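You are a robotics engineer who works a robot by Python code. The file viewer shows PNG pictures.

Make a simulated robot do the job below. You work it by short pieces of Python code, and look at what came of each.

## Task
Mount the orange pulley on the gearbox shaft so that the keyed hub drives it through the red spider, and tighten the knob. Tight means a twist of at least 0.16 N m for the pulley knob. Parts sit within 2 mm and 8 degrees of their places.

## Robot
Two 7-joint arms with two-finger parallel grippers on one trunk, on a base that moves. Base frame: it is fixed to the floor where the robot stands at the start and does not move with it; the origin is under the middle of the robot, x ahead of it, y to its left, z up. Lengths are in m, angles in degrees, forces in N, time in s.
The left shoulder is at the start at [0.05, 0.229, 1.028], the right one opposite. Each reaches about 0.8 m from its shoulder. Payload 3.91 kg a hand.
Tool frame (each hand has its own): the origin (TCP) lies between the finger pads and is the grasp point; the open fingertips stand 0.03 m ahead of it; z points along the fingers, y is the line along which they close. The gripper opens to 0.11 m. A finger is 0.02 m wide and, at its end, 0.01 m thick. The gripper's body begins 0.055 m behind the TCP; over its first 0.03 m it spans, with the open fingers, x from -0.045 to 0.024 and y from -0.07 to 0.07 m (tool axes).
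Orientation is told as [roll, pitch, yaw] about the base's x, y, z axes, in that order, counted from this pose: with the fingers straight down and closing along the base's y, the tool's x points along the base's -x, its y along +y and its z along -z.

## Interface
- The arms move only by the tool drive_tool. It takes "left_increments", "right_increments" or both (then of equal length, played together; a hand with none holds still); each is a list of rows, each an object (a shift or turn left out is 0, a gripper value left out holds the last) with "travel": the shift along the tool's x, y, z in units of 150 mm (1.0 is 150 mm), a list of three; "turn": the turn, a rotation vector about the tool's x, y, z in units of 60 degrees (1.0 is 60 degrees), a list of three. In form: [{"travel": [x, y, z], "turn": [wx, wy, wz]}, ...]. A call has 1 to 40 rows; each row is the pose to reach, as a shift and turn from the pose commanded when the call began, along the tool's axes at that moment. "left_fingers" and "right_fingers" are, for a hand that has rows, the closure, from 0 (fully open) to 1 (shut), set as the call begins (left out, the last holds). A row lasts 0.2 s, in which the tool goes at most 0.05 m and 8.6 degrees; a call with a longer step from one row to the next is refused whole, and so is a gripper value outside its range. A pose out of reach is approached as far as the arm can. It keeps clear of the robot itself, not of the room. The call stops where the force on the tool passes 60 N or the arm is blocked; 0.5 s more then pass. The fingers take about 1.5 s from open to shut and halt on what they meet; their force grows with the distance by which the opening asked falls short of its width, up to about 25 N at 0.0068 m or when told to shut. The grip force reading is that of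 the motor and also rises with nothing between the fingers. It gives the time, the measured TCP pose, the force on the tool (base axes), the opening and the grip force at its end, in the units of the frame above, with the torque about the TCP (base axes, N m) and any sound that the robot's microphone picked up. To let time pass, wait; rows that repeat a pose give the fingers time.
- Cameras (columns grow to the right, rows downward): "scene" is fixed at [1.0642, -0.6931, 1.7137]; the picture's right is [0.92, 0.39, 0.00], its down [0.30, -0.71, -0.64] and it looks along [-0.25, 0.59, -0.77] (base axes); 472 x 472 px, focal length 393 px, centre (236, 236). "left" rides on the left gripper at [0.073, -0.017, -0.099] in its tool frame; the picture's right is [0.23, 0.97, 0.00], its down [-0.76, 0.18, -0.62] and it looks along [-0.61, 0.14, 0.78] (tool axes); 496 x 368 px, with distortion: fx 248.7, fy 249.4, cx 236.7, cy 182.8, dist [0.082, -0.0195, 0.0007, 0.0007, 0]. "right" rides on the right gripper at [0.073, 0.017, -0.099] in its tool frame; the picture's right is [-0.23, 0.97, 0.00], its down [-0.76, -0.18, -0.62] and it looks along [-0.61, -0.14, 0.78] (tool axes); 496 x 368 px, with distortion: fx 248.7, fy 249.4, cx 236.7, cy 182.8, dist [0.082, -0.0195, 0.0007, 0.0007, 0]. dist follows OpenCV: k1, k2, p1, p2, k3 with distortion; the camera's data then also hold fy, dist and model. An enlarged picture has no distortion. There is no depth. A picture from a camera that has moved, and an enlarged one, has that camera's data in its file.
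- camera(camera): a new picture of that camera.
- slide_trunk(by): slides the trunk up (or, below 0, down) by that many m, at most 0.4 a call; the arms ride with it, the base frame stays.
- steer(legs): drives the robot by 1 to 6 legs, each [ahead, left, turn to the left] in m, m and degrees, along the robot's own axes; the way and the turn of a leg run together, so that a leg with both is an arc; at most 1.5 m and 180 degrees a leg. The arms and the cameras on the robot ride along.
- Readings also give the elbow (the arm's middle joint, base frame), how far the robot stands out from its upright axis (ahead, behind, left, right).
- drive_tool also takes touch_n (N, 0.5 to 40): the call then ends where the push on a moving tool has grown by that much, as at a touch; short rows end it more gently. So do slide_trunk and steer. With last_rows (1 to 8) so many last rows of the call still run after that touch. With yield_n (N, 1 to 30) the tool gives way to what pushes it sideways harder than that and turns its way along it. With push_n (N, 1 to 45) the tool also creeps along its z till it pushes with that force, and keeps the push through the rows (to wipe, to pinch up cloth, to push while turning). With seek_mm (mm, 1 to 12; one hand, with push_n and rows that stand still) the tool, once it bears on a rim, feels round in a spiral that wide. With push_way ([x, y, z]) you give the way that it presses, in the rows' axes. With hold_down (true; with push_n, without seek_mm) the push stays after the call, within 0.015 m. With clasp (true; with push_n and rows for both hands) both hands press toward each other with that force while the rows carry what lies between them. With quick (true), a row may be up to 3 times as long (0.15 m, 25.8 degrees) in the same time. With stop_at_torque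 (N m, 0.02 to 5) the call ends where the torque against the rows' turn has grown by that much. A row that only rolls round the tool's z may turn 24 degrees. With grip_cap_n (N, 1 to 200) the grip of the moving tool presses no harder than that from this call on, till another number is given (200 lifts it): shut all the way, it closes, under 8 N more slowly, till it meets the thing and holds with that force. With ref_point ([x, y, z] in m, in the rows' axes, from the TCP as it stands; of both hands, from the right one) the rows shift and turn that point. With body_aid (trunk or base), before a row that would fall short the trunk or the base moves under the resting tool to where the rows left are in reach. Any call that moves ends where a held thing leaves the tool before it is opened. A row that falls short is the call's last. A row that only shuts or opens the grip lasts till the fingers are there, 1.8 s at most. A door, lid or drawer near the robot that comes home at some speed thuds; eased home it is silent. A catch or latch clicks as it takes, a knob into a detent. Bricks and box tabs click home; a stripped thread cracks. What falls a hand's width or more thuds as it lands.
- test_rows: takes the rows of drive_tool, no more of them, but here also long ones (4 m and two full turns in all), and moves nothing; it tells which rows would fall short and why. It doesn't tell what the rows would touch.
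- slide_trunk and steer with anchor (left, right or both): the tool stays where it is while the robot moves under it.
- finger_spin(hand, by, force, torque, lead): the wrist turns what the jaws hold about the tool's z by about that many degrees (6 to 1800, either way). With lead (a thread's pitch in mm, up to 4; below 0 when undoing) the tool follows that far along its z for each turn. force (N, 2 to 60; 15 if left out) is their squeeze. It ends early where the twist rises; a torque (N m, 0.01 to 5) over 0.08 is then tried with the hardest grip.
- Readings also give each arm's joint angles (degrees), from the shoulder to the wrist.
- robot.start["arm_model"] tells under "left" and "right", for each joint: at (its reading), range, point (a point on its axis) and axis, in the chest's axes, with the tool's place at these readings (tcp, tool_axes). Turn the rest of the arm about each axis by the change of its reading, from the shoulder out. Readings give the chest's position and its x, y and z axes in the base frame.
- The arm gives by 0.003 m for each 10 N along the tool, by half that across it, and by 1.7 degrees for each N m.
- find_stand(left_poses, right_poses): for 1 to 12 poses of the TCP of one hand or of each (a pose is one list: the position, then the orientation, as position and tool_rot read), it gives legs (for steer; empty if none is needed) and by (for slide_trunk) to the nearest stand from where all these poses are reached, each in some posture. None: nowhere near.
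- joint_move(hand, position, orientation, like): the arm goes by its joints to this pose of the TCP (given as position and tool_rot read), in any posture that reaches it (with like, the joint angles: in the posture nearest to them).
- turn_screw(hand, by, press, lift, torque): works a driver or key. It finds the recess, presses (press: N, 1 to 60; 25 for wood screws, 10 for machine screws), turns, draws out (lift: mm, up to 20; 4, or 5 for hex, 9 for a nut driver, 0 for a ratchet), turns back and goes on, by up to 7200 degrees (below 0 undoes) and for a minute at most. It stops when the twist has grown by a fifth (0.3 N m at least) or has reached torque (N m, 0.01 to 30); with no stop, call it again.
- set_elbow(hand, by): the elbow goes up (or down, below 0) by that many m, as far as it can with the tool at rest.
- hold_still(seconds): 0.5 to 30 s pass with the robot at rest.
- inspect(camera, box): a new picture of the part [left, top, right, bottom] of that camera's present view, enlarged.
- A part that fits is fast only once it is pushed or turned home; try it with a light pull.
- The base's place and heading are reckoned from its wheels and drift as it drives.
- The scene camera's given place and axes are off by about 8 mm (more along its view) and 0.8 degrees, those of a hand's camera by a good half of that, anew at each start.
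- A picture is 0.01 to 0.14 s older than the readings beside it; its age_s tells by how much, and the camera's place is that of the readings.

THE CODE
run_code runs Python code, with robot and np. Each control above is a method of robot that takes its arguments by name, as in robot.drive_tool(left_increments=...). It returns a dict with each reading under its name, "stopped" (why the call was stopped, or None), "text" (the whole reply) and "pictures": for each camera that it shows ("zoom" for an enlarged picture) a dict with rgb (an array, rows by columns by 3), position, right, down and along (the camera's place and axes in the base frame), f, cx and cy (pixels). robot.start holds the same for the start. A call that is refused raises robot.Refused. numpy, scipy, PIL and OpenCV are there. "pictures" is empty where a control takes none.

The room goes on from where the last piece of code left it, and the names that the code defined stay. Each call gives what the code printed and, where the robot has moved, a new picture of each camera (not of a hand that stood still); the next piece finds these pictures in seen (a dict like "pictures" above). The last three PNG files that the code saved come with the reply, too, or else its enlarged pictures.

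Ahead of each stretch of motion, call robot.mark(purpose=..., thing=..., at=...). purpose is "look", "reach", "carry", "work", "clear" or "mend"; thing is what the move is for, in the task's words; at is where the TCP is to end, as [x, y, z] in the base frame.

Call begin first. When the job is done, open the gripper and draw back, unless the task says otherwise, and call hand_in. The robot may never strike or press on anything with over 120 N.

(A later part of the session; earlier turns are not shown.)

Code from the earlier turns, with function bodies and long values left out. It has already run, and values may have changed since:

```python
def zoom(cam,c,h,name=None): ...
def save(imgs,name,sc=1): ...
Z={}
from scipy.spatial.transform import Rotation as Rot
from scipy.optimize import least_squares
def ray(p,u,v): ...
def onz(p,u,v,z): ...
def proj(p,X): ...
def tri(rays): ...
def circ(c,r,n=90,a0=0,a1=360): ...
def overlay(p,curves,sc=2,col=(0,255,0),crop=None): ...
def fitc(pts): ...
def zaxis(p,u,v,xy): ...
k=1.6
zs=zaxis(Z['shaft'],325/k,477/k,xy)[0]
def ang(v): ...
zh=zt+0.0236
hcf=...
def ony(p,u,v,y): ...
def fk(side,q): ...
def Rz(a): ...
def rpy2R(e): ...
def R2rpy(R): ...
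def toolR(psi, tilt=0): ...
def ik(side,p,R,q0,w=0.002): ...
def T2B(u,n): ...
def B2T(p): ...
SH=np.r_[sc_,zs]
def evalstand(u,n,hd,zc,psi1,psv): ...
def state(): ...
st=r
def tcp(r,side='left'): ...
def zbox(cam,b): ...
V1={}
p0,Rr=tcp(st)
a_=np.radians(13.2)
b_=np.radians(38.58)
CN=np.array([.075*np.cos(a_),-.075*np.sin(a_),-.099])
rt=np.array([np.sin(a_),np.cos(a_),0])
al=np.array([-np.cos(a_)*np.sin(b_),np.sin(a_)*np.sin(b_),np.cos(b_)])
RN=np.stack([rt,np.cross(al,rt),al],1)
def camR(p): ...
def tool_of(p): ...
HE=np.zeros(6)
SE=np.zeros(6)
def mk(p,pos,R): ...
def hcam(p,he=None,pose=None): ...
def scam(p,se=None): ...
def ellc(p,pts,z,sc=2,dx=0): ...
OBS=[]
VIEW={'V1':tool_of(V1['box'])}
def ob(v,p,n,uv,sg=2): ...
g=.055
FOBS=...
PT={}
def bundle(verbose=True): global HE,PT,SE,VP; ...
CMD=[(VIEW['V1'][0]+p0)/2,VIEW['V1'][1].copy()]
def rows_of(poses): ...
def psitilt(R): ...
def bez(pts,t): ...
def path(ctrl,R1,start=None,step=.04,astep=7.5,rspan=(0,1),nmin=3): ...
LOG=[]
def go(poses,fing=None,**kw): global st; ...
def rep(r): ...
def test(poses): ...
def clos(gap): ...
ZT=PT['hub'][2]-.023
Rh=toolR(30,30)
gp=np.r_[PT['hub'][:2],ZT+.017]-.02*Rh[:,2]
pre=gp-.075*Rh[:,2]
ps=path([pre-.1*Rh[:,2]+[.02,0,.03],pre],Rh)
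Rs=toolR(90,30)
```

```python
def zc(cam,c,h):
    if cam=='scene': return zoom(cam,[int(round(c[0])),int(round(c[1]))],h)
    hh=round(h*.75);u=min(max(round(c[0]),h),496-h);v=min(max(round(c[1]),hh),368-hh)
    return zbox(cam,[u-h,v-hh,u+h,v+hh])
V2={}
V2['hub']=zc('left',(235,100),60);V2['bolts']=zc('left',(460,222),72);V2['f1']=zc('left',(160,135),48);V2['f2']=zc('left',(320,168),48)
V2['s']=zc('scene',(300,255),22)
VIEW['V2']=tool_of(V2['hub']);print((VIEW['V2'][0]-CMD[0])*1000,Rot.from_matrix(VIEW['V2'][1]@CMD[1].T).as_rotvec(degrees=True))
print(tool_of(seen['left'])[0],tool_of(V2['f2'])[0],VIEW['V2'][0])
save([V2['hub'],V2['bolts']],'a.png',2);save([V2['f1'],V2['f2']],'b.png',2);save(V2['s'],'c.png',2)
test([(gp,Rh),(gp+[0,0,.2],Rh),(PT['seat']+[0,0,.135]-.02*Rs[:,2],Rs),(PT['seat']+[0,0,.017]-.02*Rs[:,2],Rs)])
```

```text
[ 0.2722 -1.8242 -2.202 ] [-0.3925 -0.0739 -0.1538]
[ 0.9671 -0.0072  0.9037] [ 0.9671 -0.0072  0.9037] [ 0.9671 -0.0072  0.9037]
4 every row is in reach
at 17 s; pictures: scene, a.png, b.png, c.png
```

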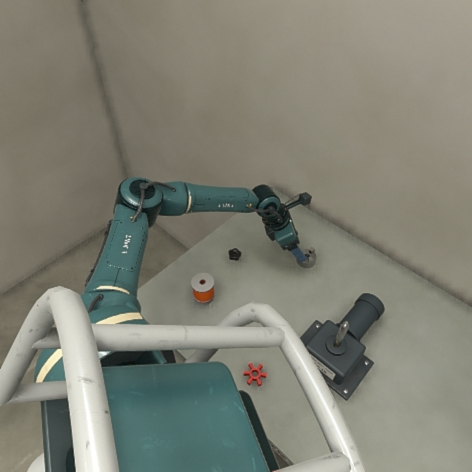

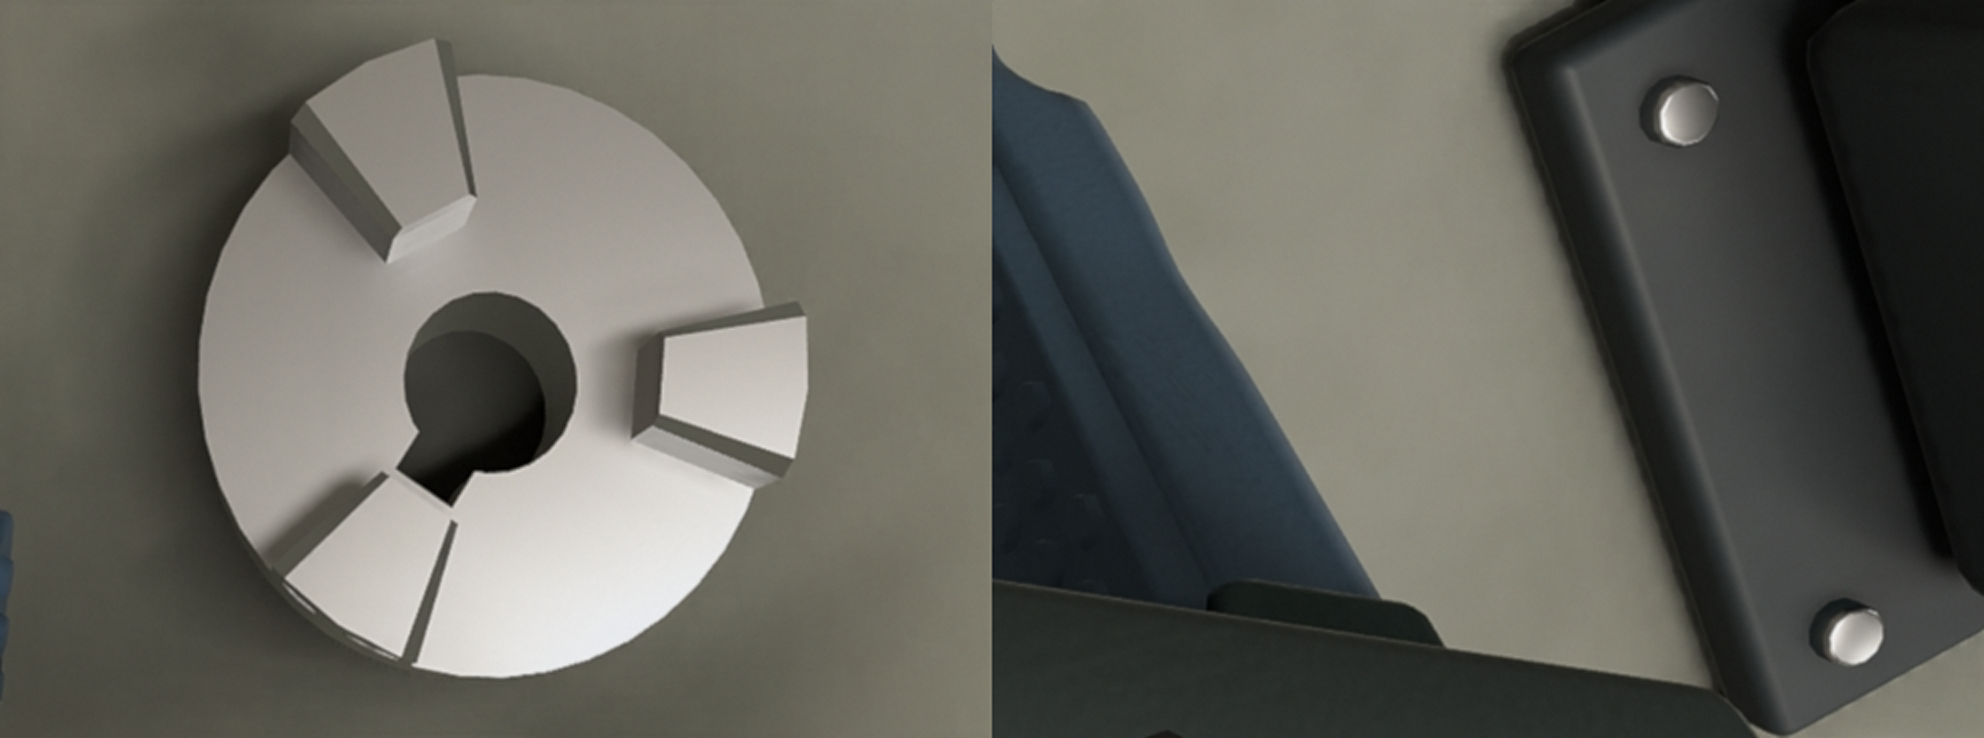

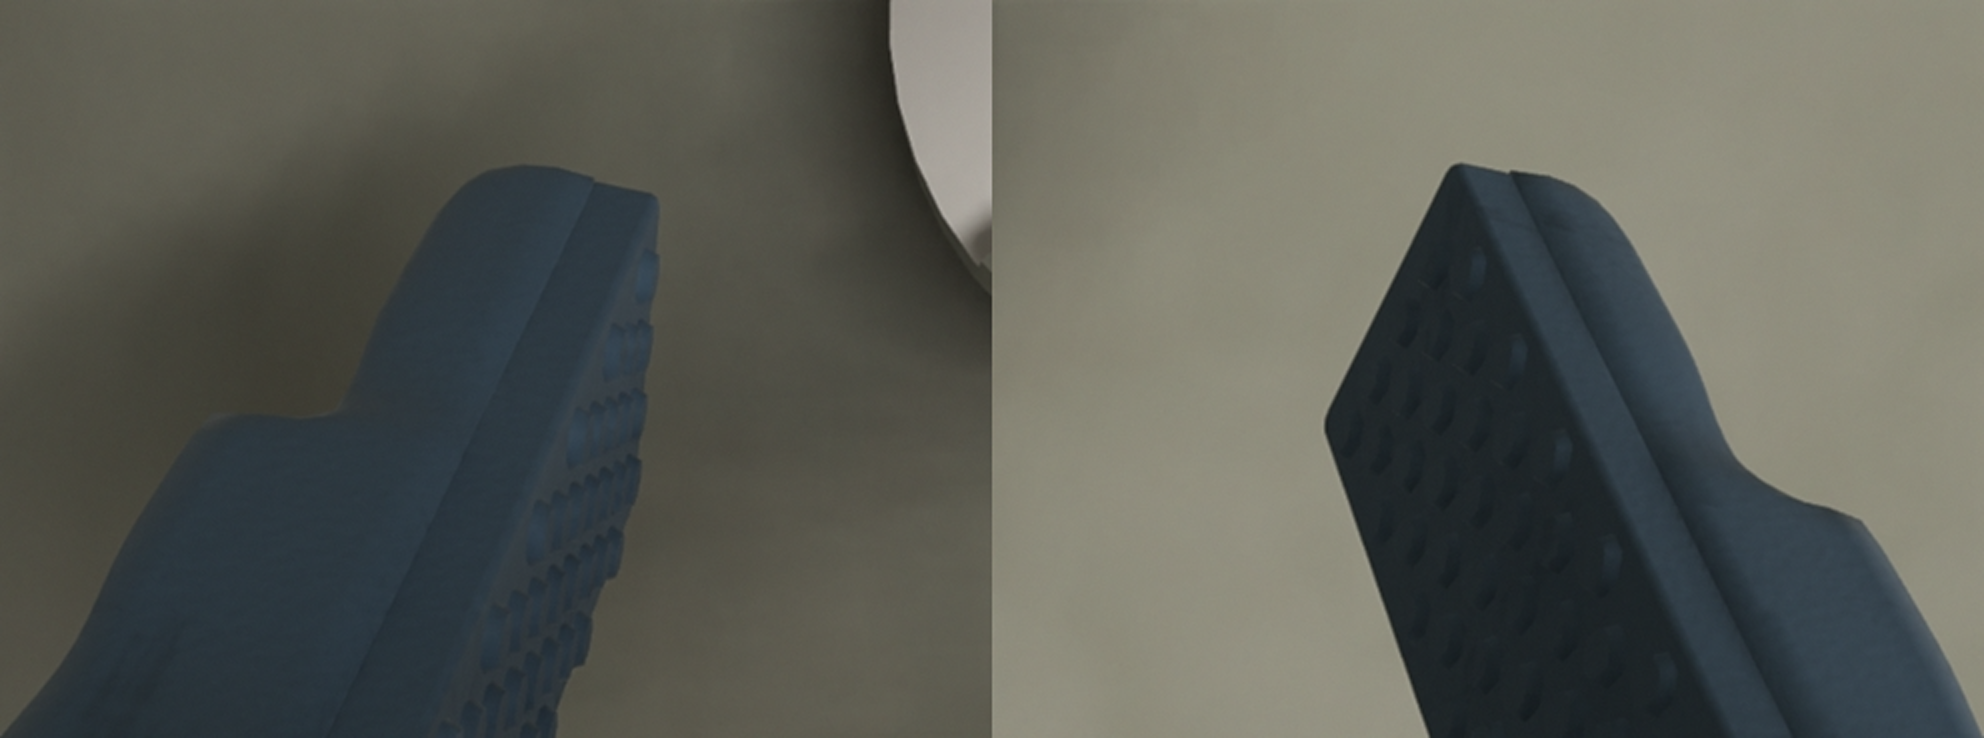

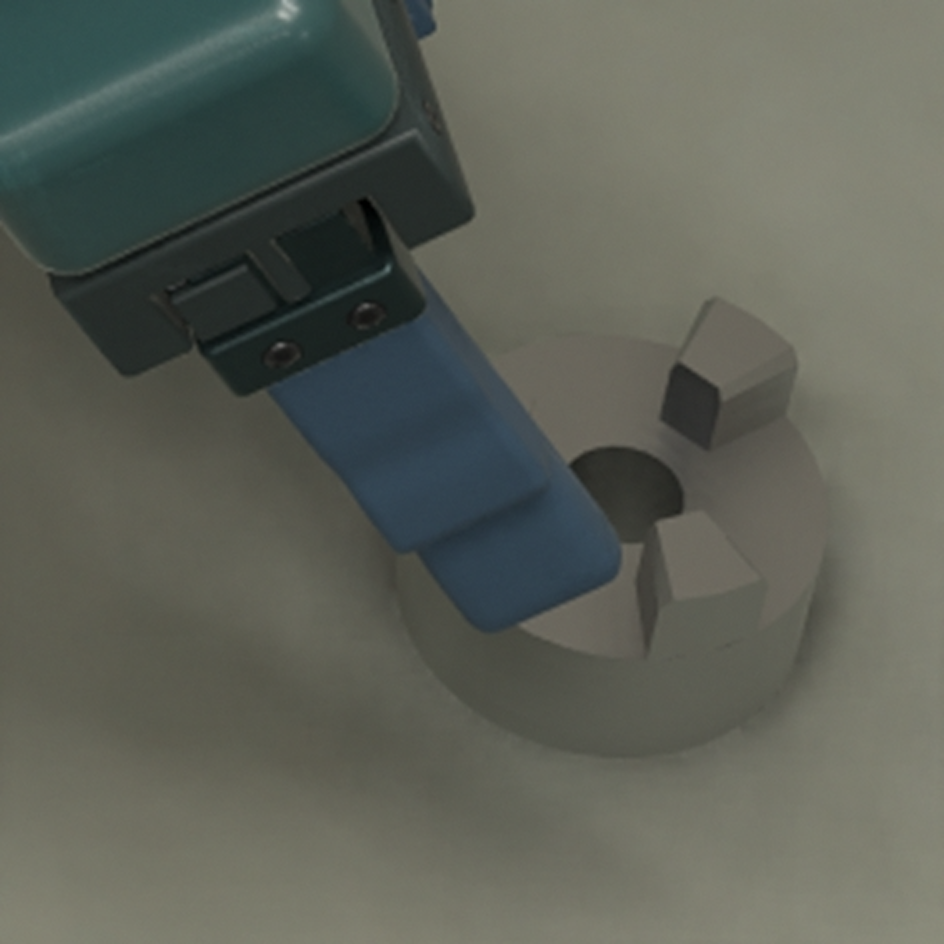

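```python
ob('V2',V2['hub'],'hub',ellc(V2['hub'],[(404,378),(430,318),(485,292),(545,315),(577,385),(550,447),(500,471),(418,430)],.83),.7)
ob('V2',V2['hub'],'kw1',(452/2,506/2),1);ob('V2',V2['hub'],'j1',(413/2,664/2),1.5);ob('V2',V2['hub'],'j2',(756/2,487/2),1.5)
ob('V2',V2['bolts'],'b4',((1688-992)/2,111/2),1.5);ob('V2',V2['bolts'],'b1',((1854-992)/2,636/2),1.5)
ob('S',Z['box'],'b1',((866-755)/k,377/k),1.5)
g=.04
FOBS+=[('H','V2',V2['f1'],(.01,-g,.03),(660/2,195/2),3),('H','V2',V2['f2'],(.01,g,.03),((1456-992)/2,160/2),3),('H','V2',V2['f2'],(-.01,g,.03),((1323-992)/2,425/2),3)]
bundle()
zh_=PT['hub'][2];c=hcam(V2['hub'],pose=VP['V2'])
print(fitc([onz(c,u/2,v/2,zh_) for u,v in[(199,370),(225,245),(290,153),(480,75),(610,108),(710,195),(764,305),(755,490),(680,605),(560,670),(470,677)]]))
print(fitc([onz(c,u/2,v/2,zh_) for u,v in[(404,378),(430,318),(485,292),(545,315),(577,385),(550,447),(500,471),(418,430)]]))
sc2=scam(Z['hub'])
for h in(.022,.023,.024): print(h,fitc([onz(sc2,u/k,v/k,zh_-h) for u,v in[(204,445),(250,515),(320,558),(400,573),(480,555),(535,500)]]))
for uv in[((397,468),(452,506)),((284,580),(402,657)),((806,316),(794,458)),((306,102),(434,39))]:
    z=zh_ if uv[0][0]==397 else zh_+.012
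    d=sum(onz(c,u/2,v/2,z) for u,v in uv)/2-PT['hub'];print(ang(d),np.linalg.norm(d[:2]))
c1_=hcam(V1['box'],pose=VP['V1'])
print('key',ang(onz(c1_,424/2,66/2,PT['seat'][2]+.02)-PT['seat']),ang(onz(c1_,441/2,55/2,PT['seat'][2])-PT['seat']))
sk=scam(Z['key']);print(ang(sum(onz(sk,(u-944)/2,v/2,PT['seat'][2]) for u,v in[(1328,556),(1383,602)])/2-onz(sk,*proj(Z['key'],SH)[0],PT['seat'][2])))
```

```text
cost 24.609888745069345 n 50
HE [ 0.     -0.0046  0.0027 -0.0012 -0.0057  0.0026] [0.0003 0.0004 0.0004 0.0019 0.002  0.0024]
SE [-0.007  -0.0049 -0.0006  0.0121 -0.0016 -0.0326] [0.0018 0.0022 0.0025 0.0023 0.0018 0.0027]
dv [[-0.0002  0.     -0.0001  0.     -0.      0.0002]
 [ 0.0002 -0.      0.0001 -0.     -0.     -0.0001]]
b1 [ 1.0515 -0.2591  0.8114] [0.0008 0.0011 0.0015]
b3 [ 1.2165 -0.2294  0.8118] [0.0011 0.0011 0.0014]
b4 [ 1.0852 -0.1761  0.8118] [0.0007 0.0008 0.0014]
hub [1.0053 0.0219 0.8231] [0.0006 0.0005 0.0018]
j1 [0.9807 0.0105 0.8231] [0.0005 0.0005 0.0018]
j2 [ 1.0151 -0.0033  0.8231] [0.0006 0.0005 0.0018]
knob [ 0.8081 -0.0424  0.8213] [0.0019 0.0021 0.0042]
kw1 [0.9942 0.0173 0.8231] [0.0005 0.0005 0.0018]
seat [ 1.1342 -0.2446  0.8762] [0.0007 0.0007 0.0018]
shoulder [ 1.1343 -0.2446  0.9664] [0.0007 0.0007 0.0015]
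stud [ 1.1342 -0.2447  0.9778] [0.0007 0.0007 0.0014]
big []
fing [-0.1 -0.7 -0.2  1.7  0.8 -0.6 -0.4  1.1 -1.2 -0.5 -0.1  0.7  1.2 -0.1
  0.7 -0.7 -0.5 -0.8 -1.   0.8]
(array([1.0051, 0.0218]), np.float64(0.02713675789576185))
(array([1.0052, 0.0219]), np.float64(0.008093555168413957))
0.022 (array([1.0054, 0.0209]), np.float64(0.02651377649724866))
0.023 (array([1.0054, 0.0217]), np.float64(0.026542848013746026))
0.024 (array([1.0053, 0.0225]), np.float64(0.02657191953021546))
-172.21707865552946 0.011497451056562105
-172.1757680107071 0.026554680216833475
-52.38146160350739 0.026586432722837457
67.45489213530094 0.026494456457675744
key -111.13684438460552 -109.84621715427633
-112.20100613410281
at 17 s; pictures: none, as the robot has not moved
```

```python
def anchor(pose): CMD[0],CMD[1]=np.array(pose[0]).copy(),np.array(pose[1]).copy()
anchor(VP['V2']);ZT=0.800
gp=np.array([1.0052,.0219,ZT+.0175])-.02*Rh[:,2]
robot.mark(purpose='reach',thing='keyed hub',at=gp.tolist())
r=go(path([gp],Rh,step=.025))
V3={'hub':zc('left',(250,160),90)}
VIEW['V3']=tool_of(V3['hub']);print((VIEW['V3'][0]-CMD[0])*1000)
c=hcam(V3['hub'])
save(overlay(c,[circ(PT['hub'],.027),circ(PT['hub'],.0082,40)]),'a.png')
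V3['s']=zc('scene',(304,255),22);save(V3['s'],'b.png',2)
```

```text
time_s: 18.7
left_position: [0.9952, 0.0178, 0.8338]
left_tool_rot: [0.0, 29.9, -149.6]
left_wrist_force: [0.0, 0.8, 0.2]
left_ft_torque: [0.02, 0.03, -0.02]
left_finger_gap: 0.0798
left_gripper_force: 0.1
left_joint angles: [80.8, 43.7, -109.2, 57.2, -68.5, 36.9, -24.3]
left joints allow a turn about the tool's z of: [150.0, -210.0]
chest position: [0.9606, -0.7056, 1.1672]
stopped: None | meas-cmd mm [-1.3  0.9 -1. ] deg [-0.05  0.09  0.4 ]
[-1.621   1.0663  0.0707]
at 19 s; pictures: scene, left, a.png, b.png
```

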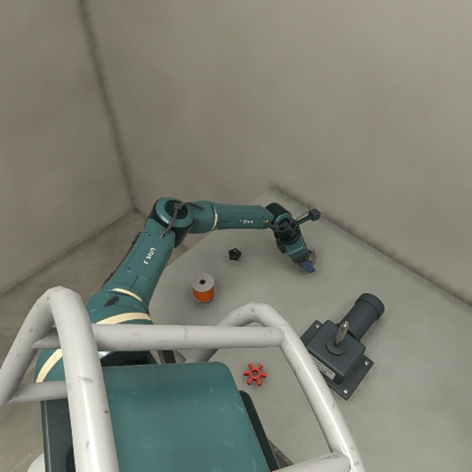

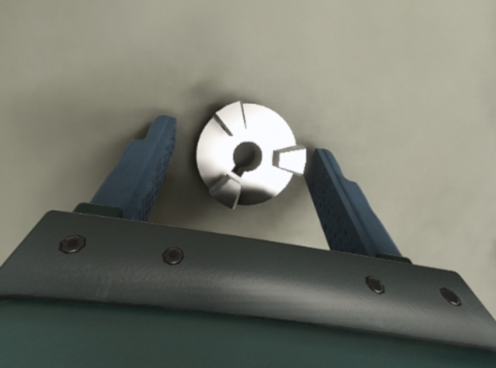

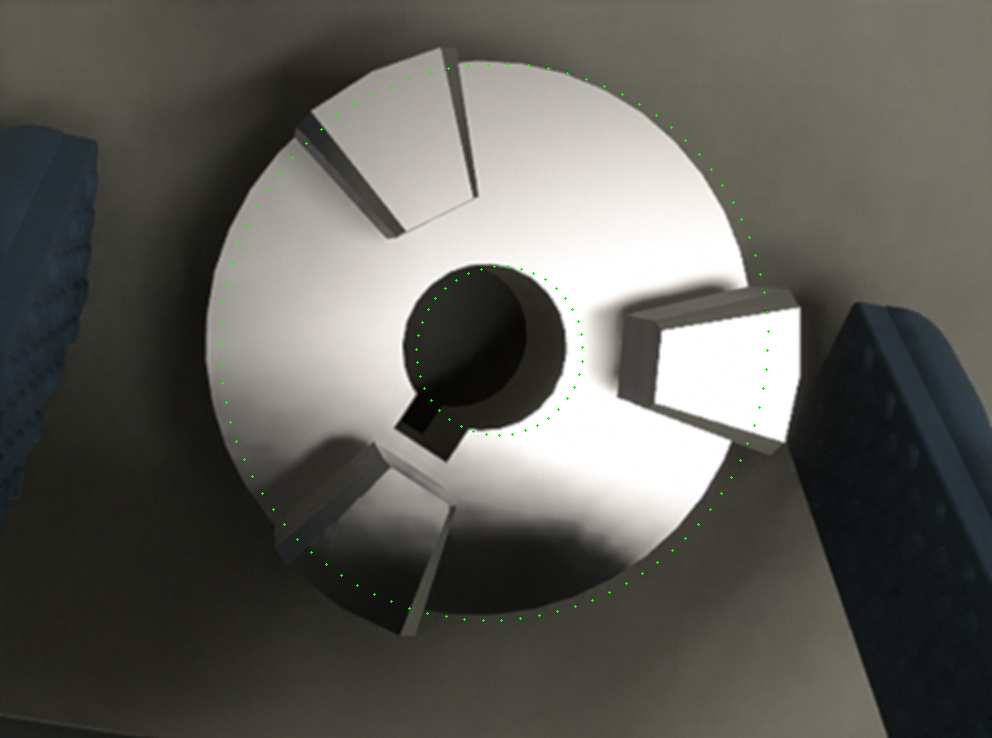

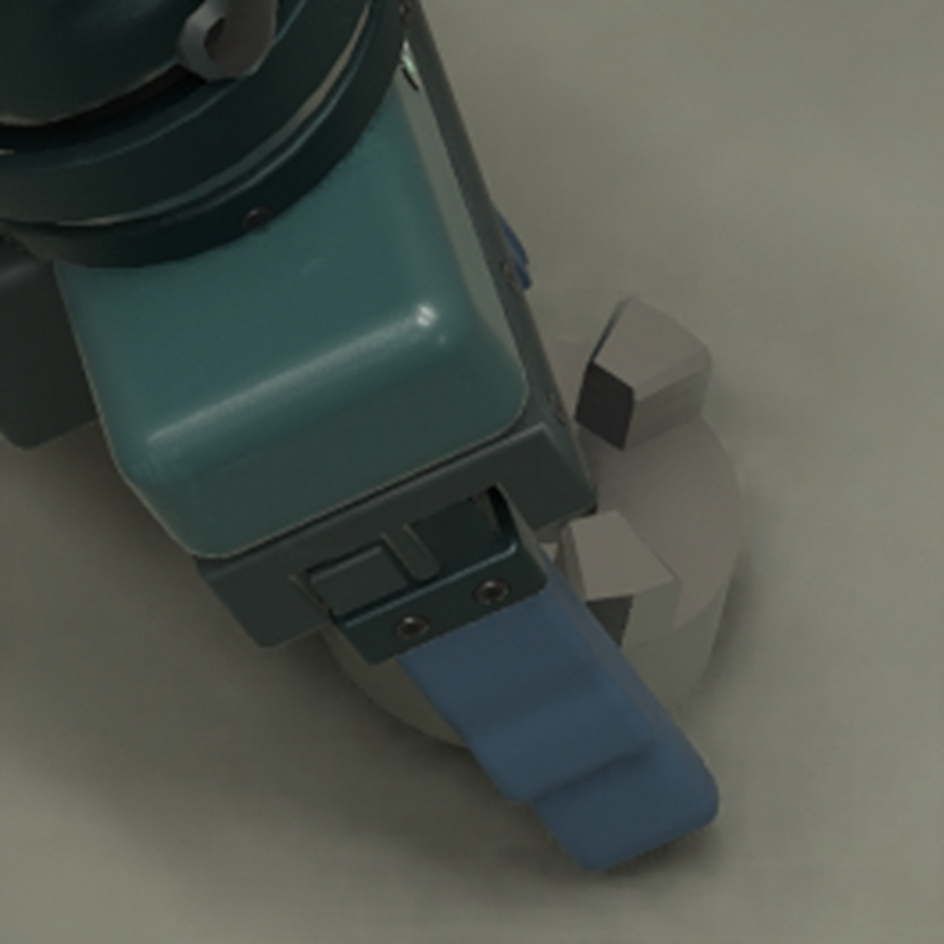

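```python
r=go([(CMD[0],CMD[1])],fing=1)
V4={'hub':zc('left',(250,160),90)}
VIEW4=tool_of(V4['hub']);print((VIEW4[0]-CMD[0])*1000,Rot.from_matrix(VIEW4[1]@CMD[1].T).as_rotvec(degrees=True),Rot.from_matrix(VIEW['V3'][1]@CMD[1].T).as_rotvec(degrees=True))
save([V3['hub'],V4['hub']],'a.png',2)
```

```text
time_s: 19.9
left_position: [0.9958, 0.0177, 0.8352]
left_tool_rot: [0.0, 30.0, -149.7]
left_wrist_force: [-0.7, 0.4, 1.0]
left_mean force: [0.08, -0.01, 0.3]
left_ft_torque: [0.02, -0.07, -0.04]
left_finger_gap: 0.0547
left_gripper_force: 25.3
left_joint angles: [80.8, 43.9, -108.9, 57.4, -68.4, 36.7, -24.5]
left joints allow a turn about the tool's z of: [150.0, -210.0]
chest position: [0.9605, -0.7057, 1.1672]
stopped: None | meas-cmd mm [-0.7  0.8  0.4] deg [ 0.  -0.   0.3]
[-0.5511  1.8064  0.5042] [ 0.0562 -0.1522  0.2548] [-0.0568  0.2473  0.2073]
at 20 s; pictures: scene, left, a.png
```

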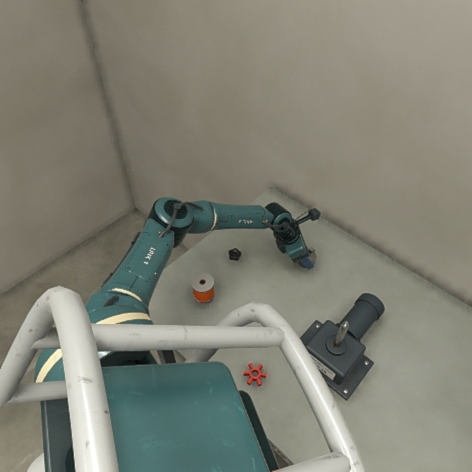

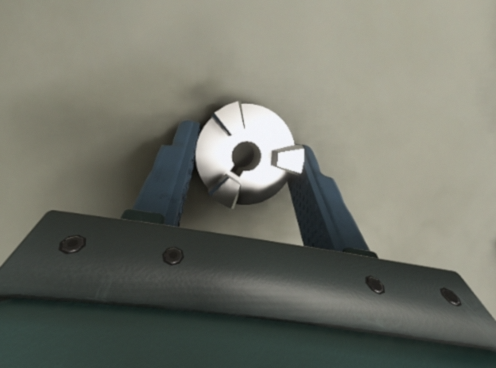

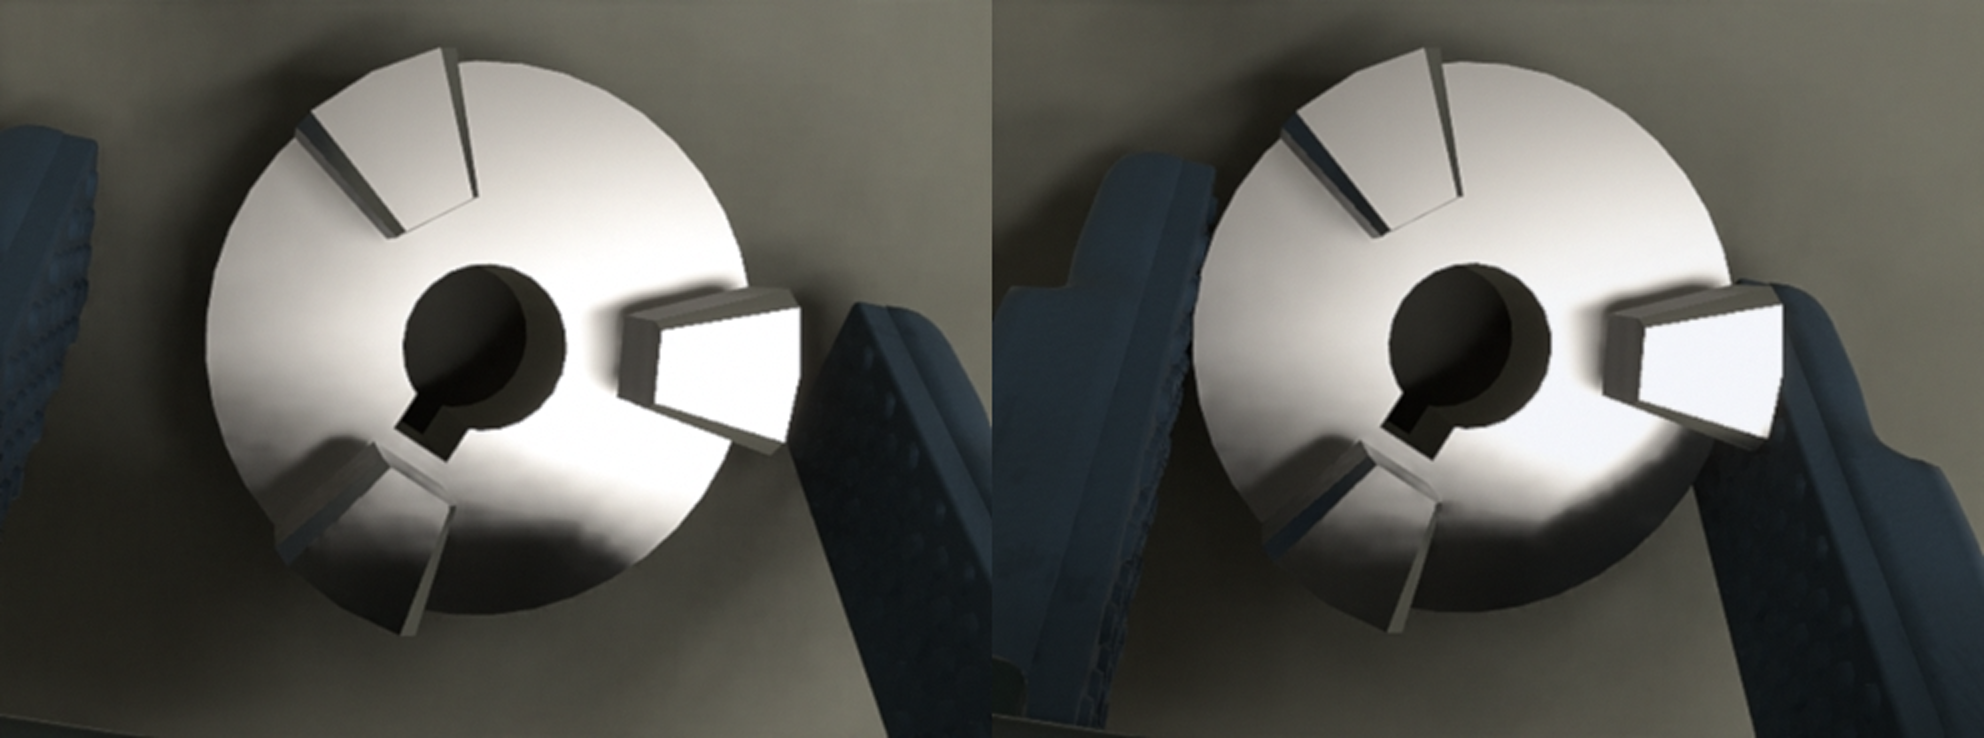

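```python
import inspect as _i
PSG=[.0006,.0006,.0006,.002,.002,.002]
def bundle(verbose=True):
    global HE,SE,PT,VP
    names=sorted({o[2] for o in OBS});vs=list(VIEW)
    for n in names:
        if n not in PT: PT[n]=tri([ray(scam(o[1]) if o[0]=='S' else hcam(o[1]),*o[3]) for o in OBS if o[2]==n])[0]
    x0=np.r_[HE,SE,np.zeros(6*len(vs)),np.concatenate([PT[n] for n in names])]
    def un(x):
        d=x[12:12+6*len(vs)].reshape(-1,6)
        return x[:6],x[6:12],{v:(VIEW[v][0]+d[i,:3],Rot.from_rotvec(d[i,3:]).as_matrix()@VIEW[v][1]) for i,v in enumerate(vs)},dict(zip(names,x[12+6*len(vs):].reshape(-1,3))),d
    def f(x):
        he,se,vp,pt,d=un(x);e=[]
        for v,p,n,uv,sg in OBS: e+=list((proj(scam(p,se) if v=='S' else hcam(p,he,vp[v]),pt[n])[0]-uv)/sg)
        for c,v,p,X,uv,sg in FOBS: e+=list((proj(scam(p,se) if c=='S' else hcam(p,he,vp[v]),vp[v][0]+vp[v][1]@np.array(X))[0]-uv)/sg)
        e+=list(he[:3]/.004)+list(he[3:]/.008)+list(se[:3]/[.03,.03,.012])+list(se[3:]/[.014,.014,.03])
        e+=list((d/PSG).ravel())
        e+=list((pt['stud']-pt['seat'])[:2]/.0002)+list((pt['shoulder']-pt['seat'])[:2]/.0002)+[(pt[n]-pt['b4'])[2]/.0002 for n in('b1','b2','b3') if n in pt]+[(pt[n]-pt['hub'])[2]/.0001 for n in('kw1','j1','j2')]
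        e+=[((pt['seat']-pt['hub'])[2]-(zs-zh))/.002]
        return np.array(e)
    r=least_squares(f,x0,x_scale=.001,max_nfev=8)
    HE,SE,VP,PT,d=un(r.x);C=np.sqrt(np.diag(np.linalg.inv(r.jac.T@r.jac)))
    if verbose:
        print('cost',2*r.cost,'n',len(r.fun)-len(x0));print('HE',HE,C[:6]);print('SE',SE,C[6:12]);print('dv',d)
        for i,n in enumerate(names): print(n,PT[n],C[12+6*len(vs)+3*i:][:3])
        print('big',[(o[0],o[2],r.fun[2*i:2*i+2].round(1)) for i,o in enumerate(OBS) if np.abs(r.fun[2*i:2*i+2]).max()>1.5])
def avgpose(L): return np.mean([l[0] for l in L],0),Rot.from_matrix([l[1] for l in L]).mean().as_matrix()
VIEW['V1']=avgpose([VIEW['V1'],(p0,Rr)]);VIEW['V2']=avgpose([VIEW['V2'],tcp(LOG[0][2])]);VIEW['V3']=avgpose([VIEW['V3'],VIEW4,tcp(LOG[1][2]),tcp(LOG[2][2])])
ob('V3',V3['hub'],'hub',ellc(V3['hub'],[(403,347),(428,288),(485,264),(542,287),(566,347),(543,405),(485,429),(416,392)],.823),.7)
ob('V3',V3['hub'],'kw1',(446/2,462/2),1)
bundle()
c=hcam(V4['hub'],pose=VP['V3'])
hb=fitc([onz(c,(u-992)/2,v/2,PT['hub'][2]) for u,v in[(1389,345),(1413,288),(1470,263),(1527,286),(1551,345),(1528,403),(1470,427),(1402,391)]]);print(hb)
print(fitc([onz(c,(u-992)/2,v/2,PT['hub'][2]) for u,v in[(1193,335),(1222,212),(1282,137),(1470,62),(1600,97),(1700,195),(1732,281),(1460,612),(1600,573)]]))
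Hb=VP['V3'][1].T@(np.r_[hb[0],PT['hub'][2]-.023]-VP['V3'][0]);print('hub bottom in tool',Hb)
Rs=Rz(-112+172.3)@VP['V3'][1]
anchor(VP['V3'])
over=PT['stud']+[0,0,.014]-Rs@Hb
ps=path([CMD[0]+[0,0,.15],np.r_[CMD[0][:2]*.8+over[:2]*.2,1.09],over+[0,0,.06],over],Rs,rspan=(.1,.9))
print(np.array([q+Q@Hb for q,Q in ps]).round(3));test(ps)
robot.mark(purpose='carry',thing='keyed hub',at=(PT['seat']-Rs@Hb).tolist())
r=go(ps)
V5={'hub':zc('left',(250,160),90),'bore':zc('left',(246,157),30)}
save([V5['hub'],V5['bore']],'a.png',2)
```

```text
cost 26.86523757867891 n 55
HE [ 0.     -0.0045  0.0026 -0.0002 -0.0054  0.0033] [0.0004 0.0004 0.0004 0.0023 0.0026 0.0024]
SE [-0.0069 -0.0048  0.001   0.0111 -0.0025 -0.0316] [0.0019 0.0023 0.0024 0.0023 0.0019 0.0028]
dv [[-0.0002 -0.     -0.0002  0.0004  0.0004  0.0009]
 [ 0.0002  0.0006  0.0001  0.0003 -0.0001 -0.0002]
 [ 0.     -0.0005  0.0001 -0.0001 -0.     -0.    ]]
b1 [ 1.0517 -0.259   0.8108] [0.0009 0.0011 0.0013]
b3 [ 1.2174 -0.229   0.8108] [0.001  0.0011 0.0013]
b4 [ 1.0856 -0.176   0.8108] [0.0007 0.0008 0.0013]
hub [1.0053 0.0226 0.8218] [0.0005 0.0004 0.0015]
j1 [0.9806 0.0111 0.8218] [0.0005 0.0005 0.0015]
j2 [ 1.0152 -0.0027  0.8218] [0.0005 0.0005 0.0015]
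knob [ 0.8078 -0.0421  0.82  ] [0.0019 0.0021 0.0041]
kw1 [0.9942 0.018  0.8218] [0.0004 0.0004 0.0015]
seat [ 1.1347 -0.2443  0.8755] [0.0007 0.0007 0.0017]
shoulder [ 1.1348 -0.2443  0.9659] [0.0007 0.0007 0.0014]
stud [ 1.1347 -0.2443  0.9773] [0.0007 0.0007 0.0013]
big []
(array([1.005 , 0.0232]), np.float64(0.008051185756797483))
(array([1.005 , 0.0232]), np.float64(0.026937989321300176))
hub bottom in tool [-0.0084 -0.0001  0.0368]
[[ 1.005  0.023  0.812]
 [ 1.006  0.022  0.837]
 [ 1.008  0.017  0.875]
 [ 1.013  0.007  0.912]
 [ 1.021 -0.009  0.945]
 [ 1.031 -0.031  0.973]
 [ 1.045 -0.058  0.996]
 [ 1.059 -0.089  1.012]
 [ 1.075 -0.121  1.022]
 [ 1.091 -0.155  1.027]
 [ 1.107 -0.189  1.027]
 [ 1.123 -0.222  1.018]
 [ 1.133 -0.241  1.003]
 [ 1.135 -0.244  0.991]]
14 every row is in reach
time_s: 23.2
left_position: [1.1372, -0.2547, 1.0269]
left_tool_rot: [-0.2, 30.0, -89.5]
left_wrist_force: [-0.1, -0.5, -4.3]
left_ft_torque: [-0.03, 0.01, 0.01]
left_finger_gap: 0.0547
left_gripper_force: 25.4
left_joint angles: [119.9, 15.7, -119.0, 106.1, -94.3, 77.6, 118.7]
left joints allow a turn about the tool's z of: [290.0, -50.0]
chest position: [0.9607, -0.7054, 1.1676]
stopped: None | meas-cmd mm [ 2.2  0.7 -0.5] deg [0.05 0.17 0.01]
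at 23 s; pictures: scene, left, a.png
```

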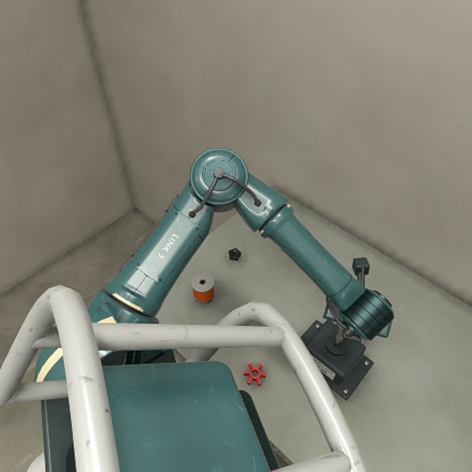

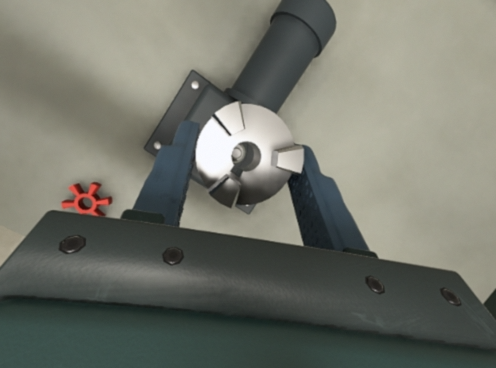

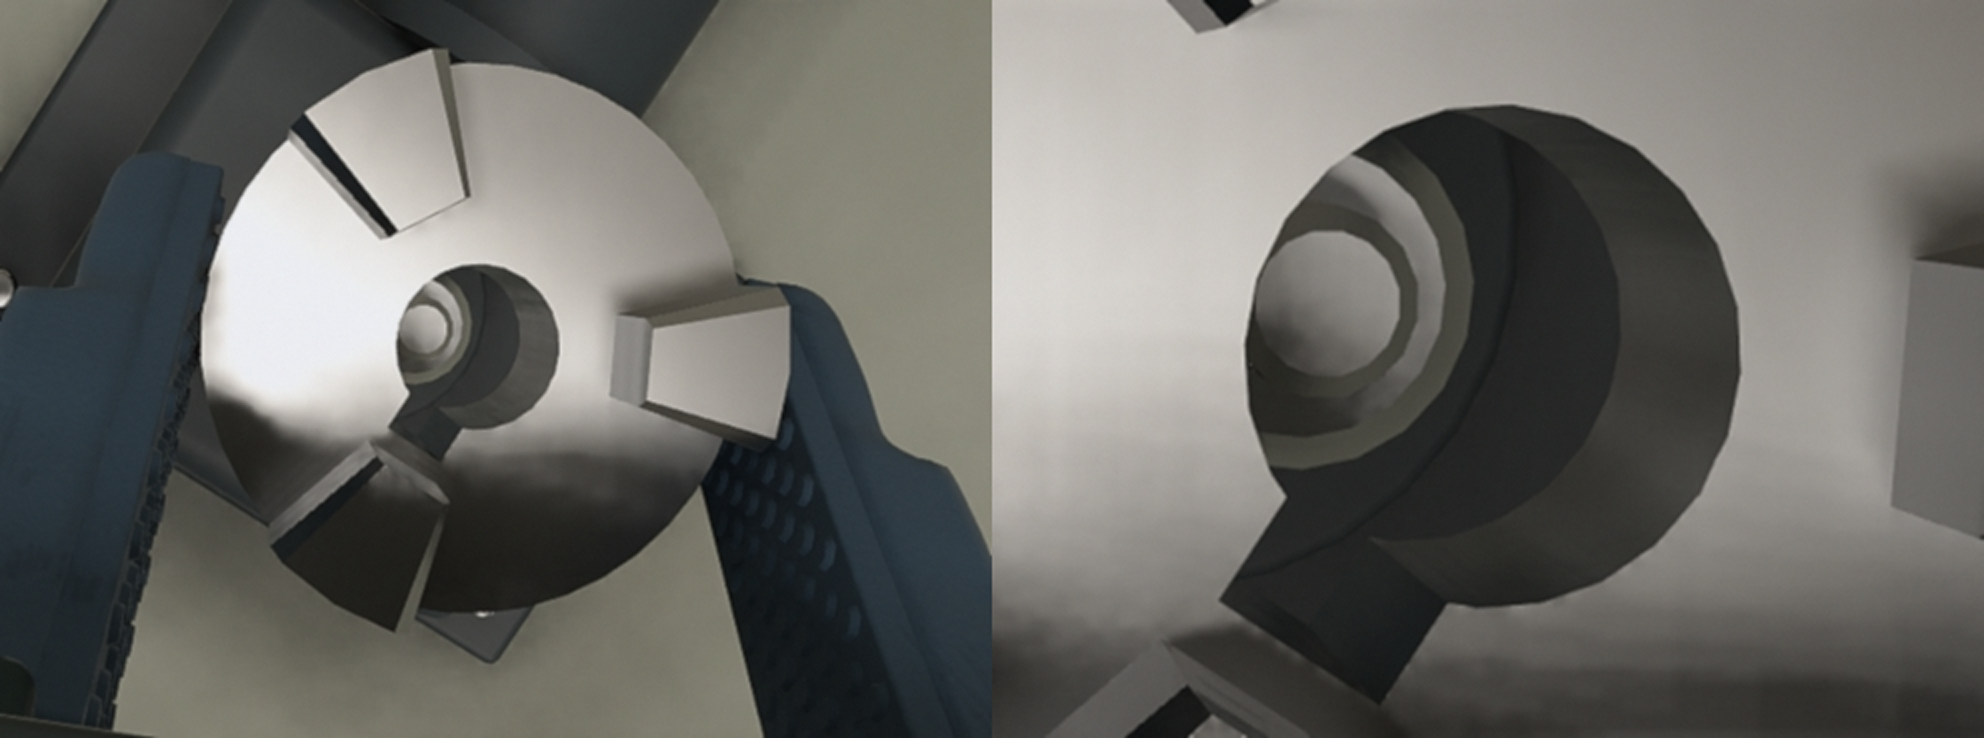

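```python
V5['bolts']=zc('left',(176,116),56);V5['spi']=zc('left',(87,200),36);V5['s']=zc('scene',(342,335),24)
VIEW['V5']=avgpose([tool_of(V5['hub']),tcp(st)])
print(tool_of(V5['hub'])[0]-CMD[0])
save([V5['bolts'],V5['spi']],'a.png',2);save(V5['s'],'b.png',2)
```

```text
[0.0014 0.0005 0.0001]
at 23 s; pictures: a.png, b.png
```

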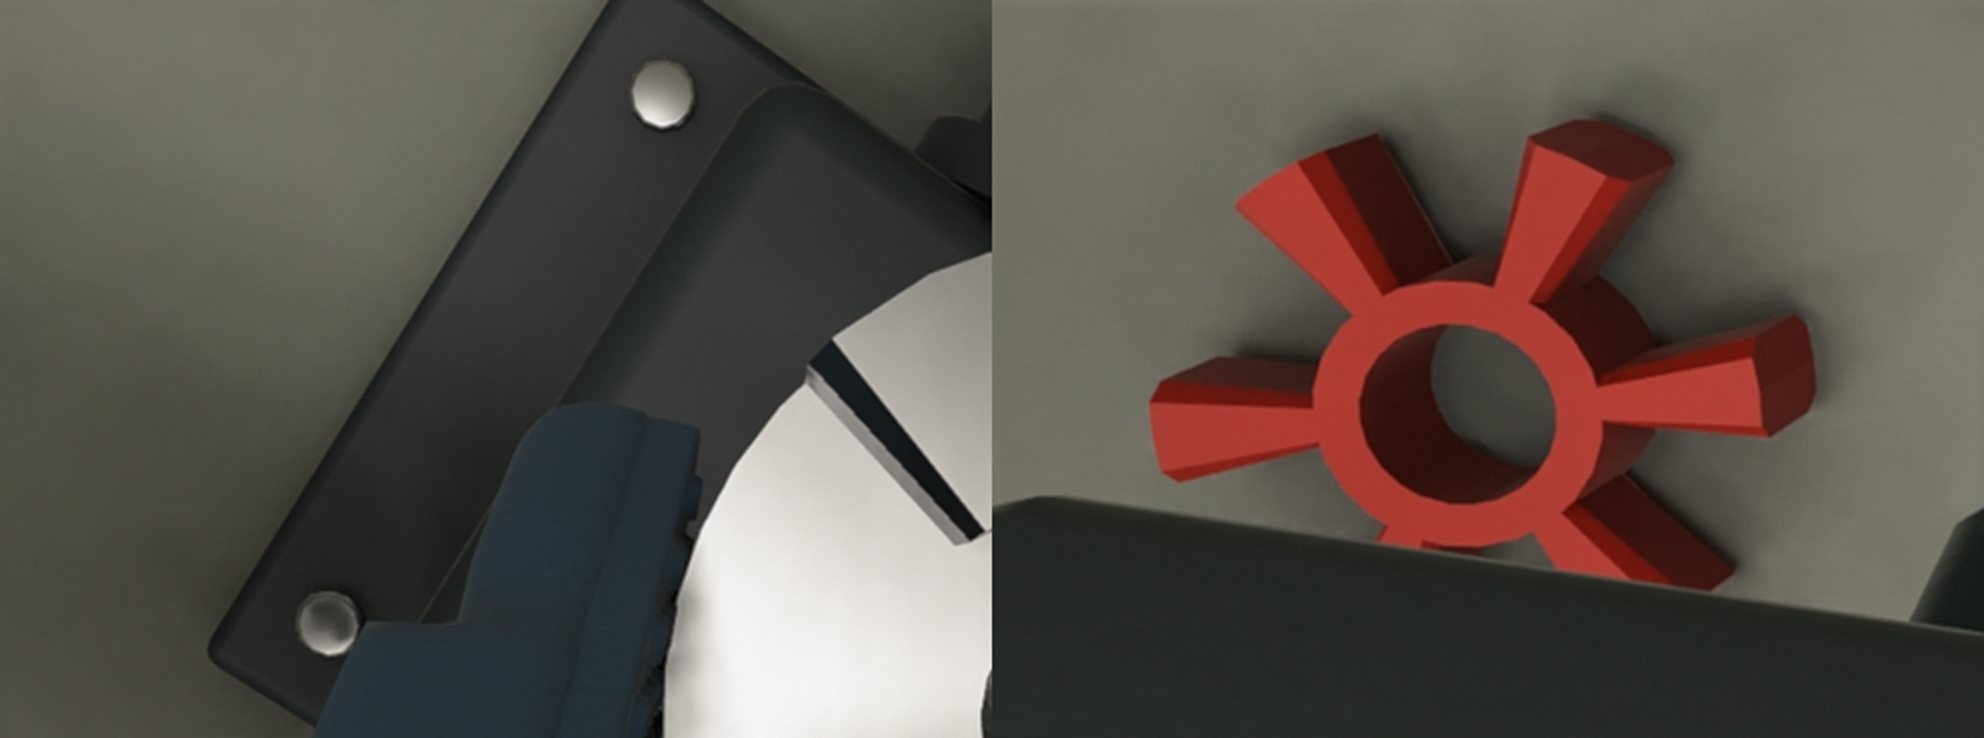

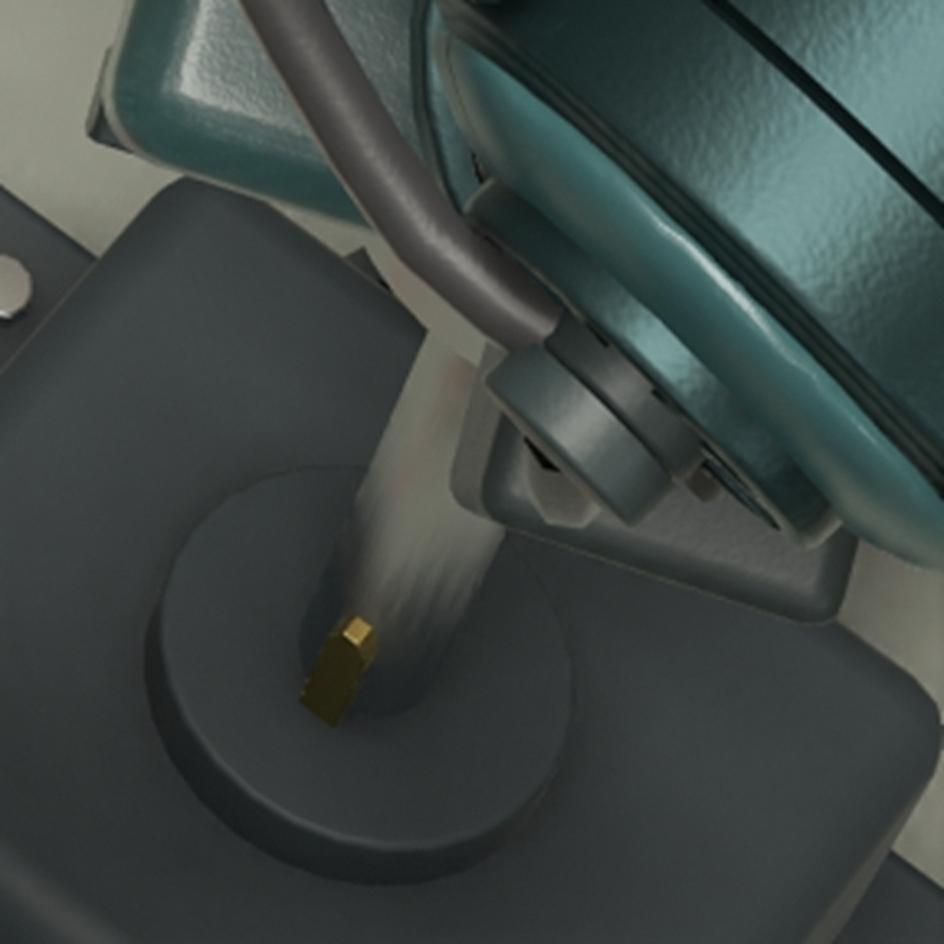

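```python
ob('V5',V5['bolts'],'b4',(662/2,94/2),1);ob('V5',V5['bolts'],'b1',(327/2,624/2),1)
ob('V5',V5['bore'],'stud',ellc(V5['bore'],[(1255,303),(1275,253),(1325,230),(1378,250),(1400,303),(1380,355),(1330,377),(1277,356)],.977,dx=992),1)
ob('V5',V5['spi'],'spi',ellc(V5['spi'],[(1360,405),(1385,348),(1450,323),(1525,350),(1557,418),(1533,478),(1465,505),(1390,475)],.812,dx=992),1)
ob('S',Z['spi2'],'spi',ellc(Z['spi2'],[(357,448),(392,365),(475,331),(560,365),(595,450),(560,532),(477,567),(392,532)],.797),1.5)
bundle()
c=hcam(V5['bore'],pose=VP['V5']);t5,R5=VP['V5']
zb=(t5+R5@Hb)[2];print('hub bottom',t5+R5@Hb)
topc=fitc([onz(c,(u-992)/2,v/2,zb+.023) for u,v in[(1245,347),(1283,220),(1390,128),(1512,104),(1630,145),(1718,245),(1740,372),(1700,492),(1600,582),(1478,607),(1270,468)]])
botc=fitc([onz(c,(u-992)/2,v/2,zb) for u,v in[(1460,112),(1510,140),(1580,205),(1618,290),(1610,390),(1560,475),(1470,530),(1420,541),(1372,538)]])
print('top',topc,'bot',botc,'stud',PT['stud'])
print('shoulder',fitc([onz(c,(u-992)/2,v/2,PT['shoulder'][2]) for u,v in[(1352,155),(1410,195),(1445,290),(1420,375),(1370,420),(1305,437),(1262,430)]]))
kwd=sum(onz(c,(u-992)/2,v/2,zb+.023) for u,v in[(1220,599),(1381,705)])[:2]/2-topc[0];print('keyway',ang(kwd))
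print('box dir',ang(PT['b1']-PT['b4']),ang(PT['b3']-PT['b4'])-90)
c1_=hcam(V1['box'],pose=VP['V1']);sk=scam(Z['key'])
X,e=tri([ray(c1_,424/2,66.5/2),ray(sk,(1409-944)/2,454/2)]);print('keytip',X-PT['seat'],ang(X-PT['seat']),e)
save(overlay(c,[circ(np.r_[topc[0],zb],topc[1]),circ(PT['shoulder'],.0062),circ(PT['seat'],.0232,200)]),'a.png')
```

```text
cost 27.45586005796396 n 62
HE [ 0.     -0.0046  0.0026 -0.0007 -0.0057  0.0026] [0.0003 0.0003 0.0004 0.0016 0.0019 0.002 ]
SE [-0.0063 -0.0051  0.001   0.0114 -0.0027 -0.0306] [0.0015 0.0021 0.0019 0.0019 0.0015 0.0022]
dv [[-0.0001  0.     -0.0002  0.0002 -0.      0.0012]
 [ 0.0002  0.0006  0.0001  0.0001 -0.0002 -0.    ]
 [ 0.     -0.0005  0.0001 -0.0001 -0.     -0.    ]
 [-0.0001 -0.0001 -0.0001  0.0001  0.     -0.0003]]
b1 [ 1.0519 -0.2593  0.811 ] [0.0006 0.0007 0.001 ]
b3 [ 1.2176 -0.2288  0.811 ] [0.0008 0.0008 0.001 ]
b4 [ 1.0857 -0.1759  0.811 ] [0.0005 0.0006 0.001 ]
hub [1.0053 0.0226 0.8219] [0.0004 0.0004 0.0011]
j1 [0.9806 0.0111 0.8219] [0.0005 0.0005 0.0011]
j2 [ 1.0152 -0.0027  0.8219] [0.0004 0.0005 0.0011]
knob [ 0.8078 -0.0422  0.8199] [0.0018 0.0021 0.004 ]
kw1 [0.9942 0.018  0.8219] [0.0004 0.0004 0.0011]
seat [ 1.1349 -0.2441  0.8754] [0.0005 0.0005 0.0014]
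shoulder [ 1.135  -0.2441  0.9658] [0.0005 0.0005 0.0013]
spi [ 0.9781 -0.3501  0.8122] [0.0008 0.0008 0.0013]
stud [ 1.135  -0.2442  0.9771] [0.0005 0.0005 0.0012]
big []
hub bottom [ 1.1363 -0.2437  0.9911]
top (array([ 1.1364, -0.2439]), np.float64(0.00815559053833188)) bot (array([ 1.1365, -0.2441]), np.float64(0.008152157484714779)) stud [ 1.135  -0.2442  0.9771]
shoulder (array([ 1.1351, -0.2442]), np.float64(0.0063316010804265405))
keyway -111.64185843776096
box dir -112.04818076403203 -111.86192745096838
keytip [-0.004  -0.0098  0.0209] -112.10382317106657 [np.float64(0.0001292953735682193), np.float64(0.0001292953735685907)]
at 23 s; pictures: a.png
```

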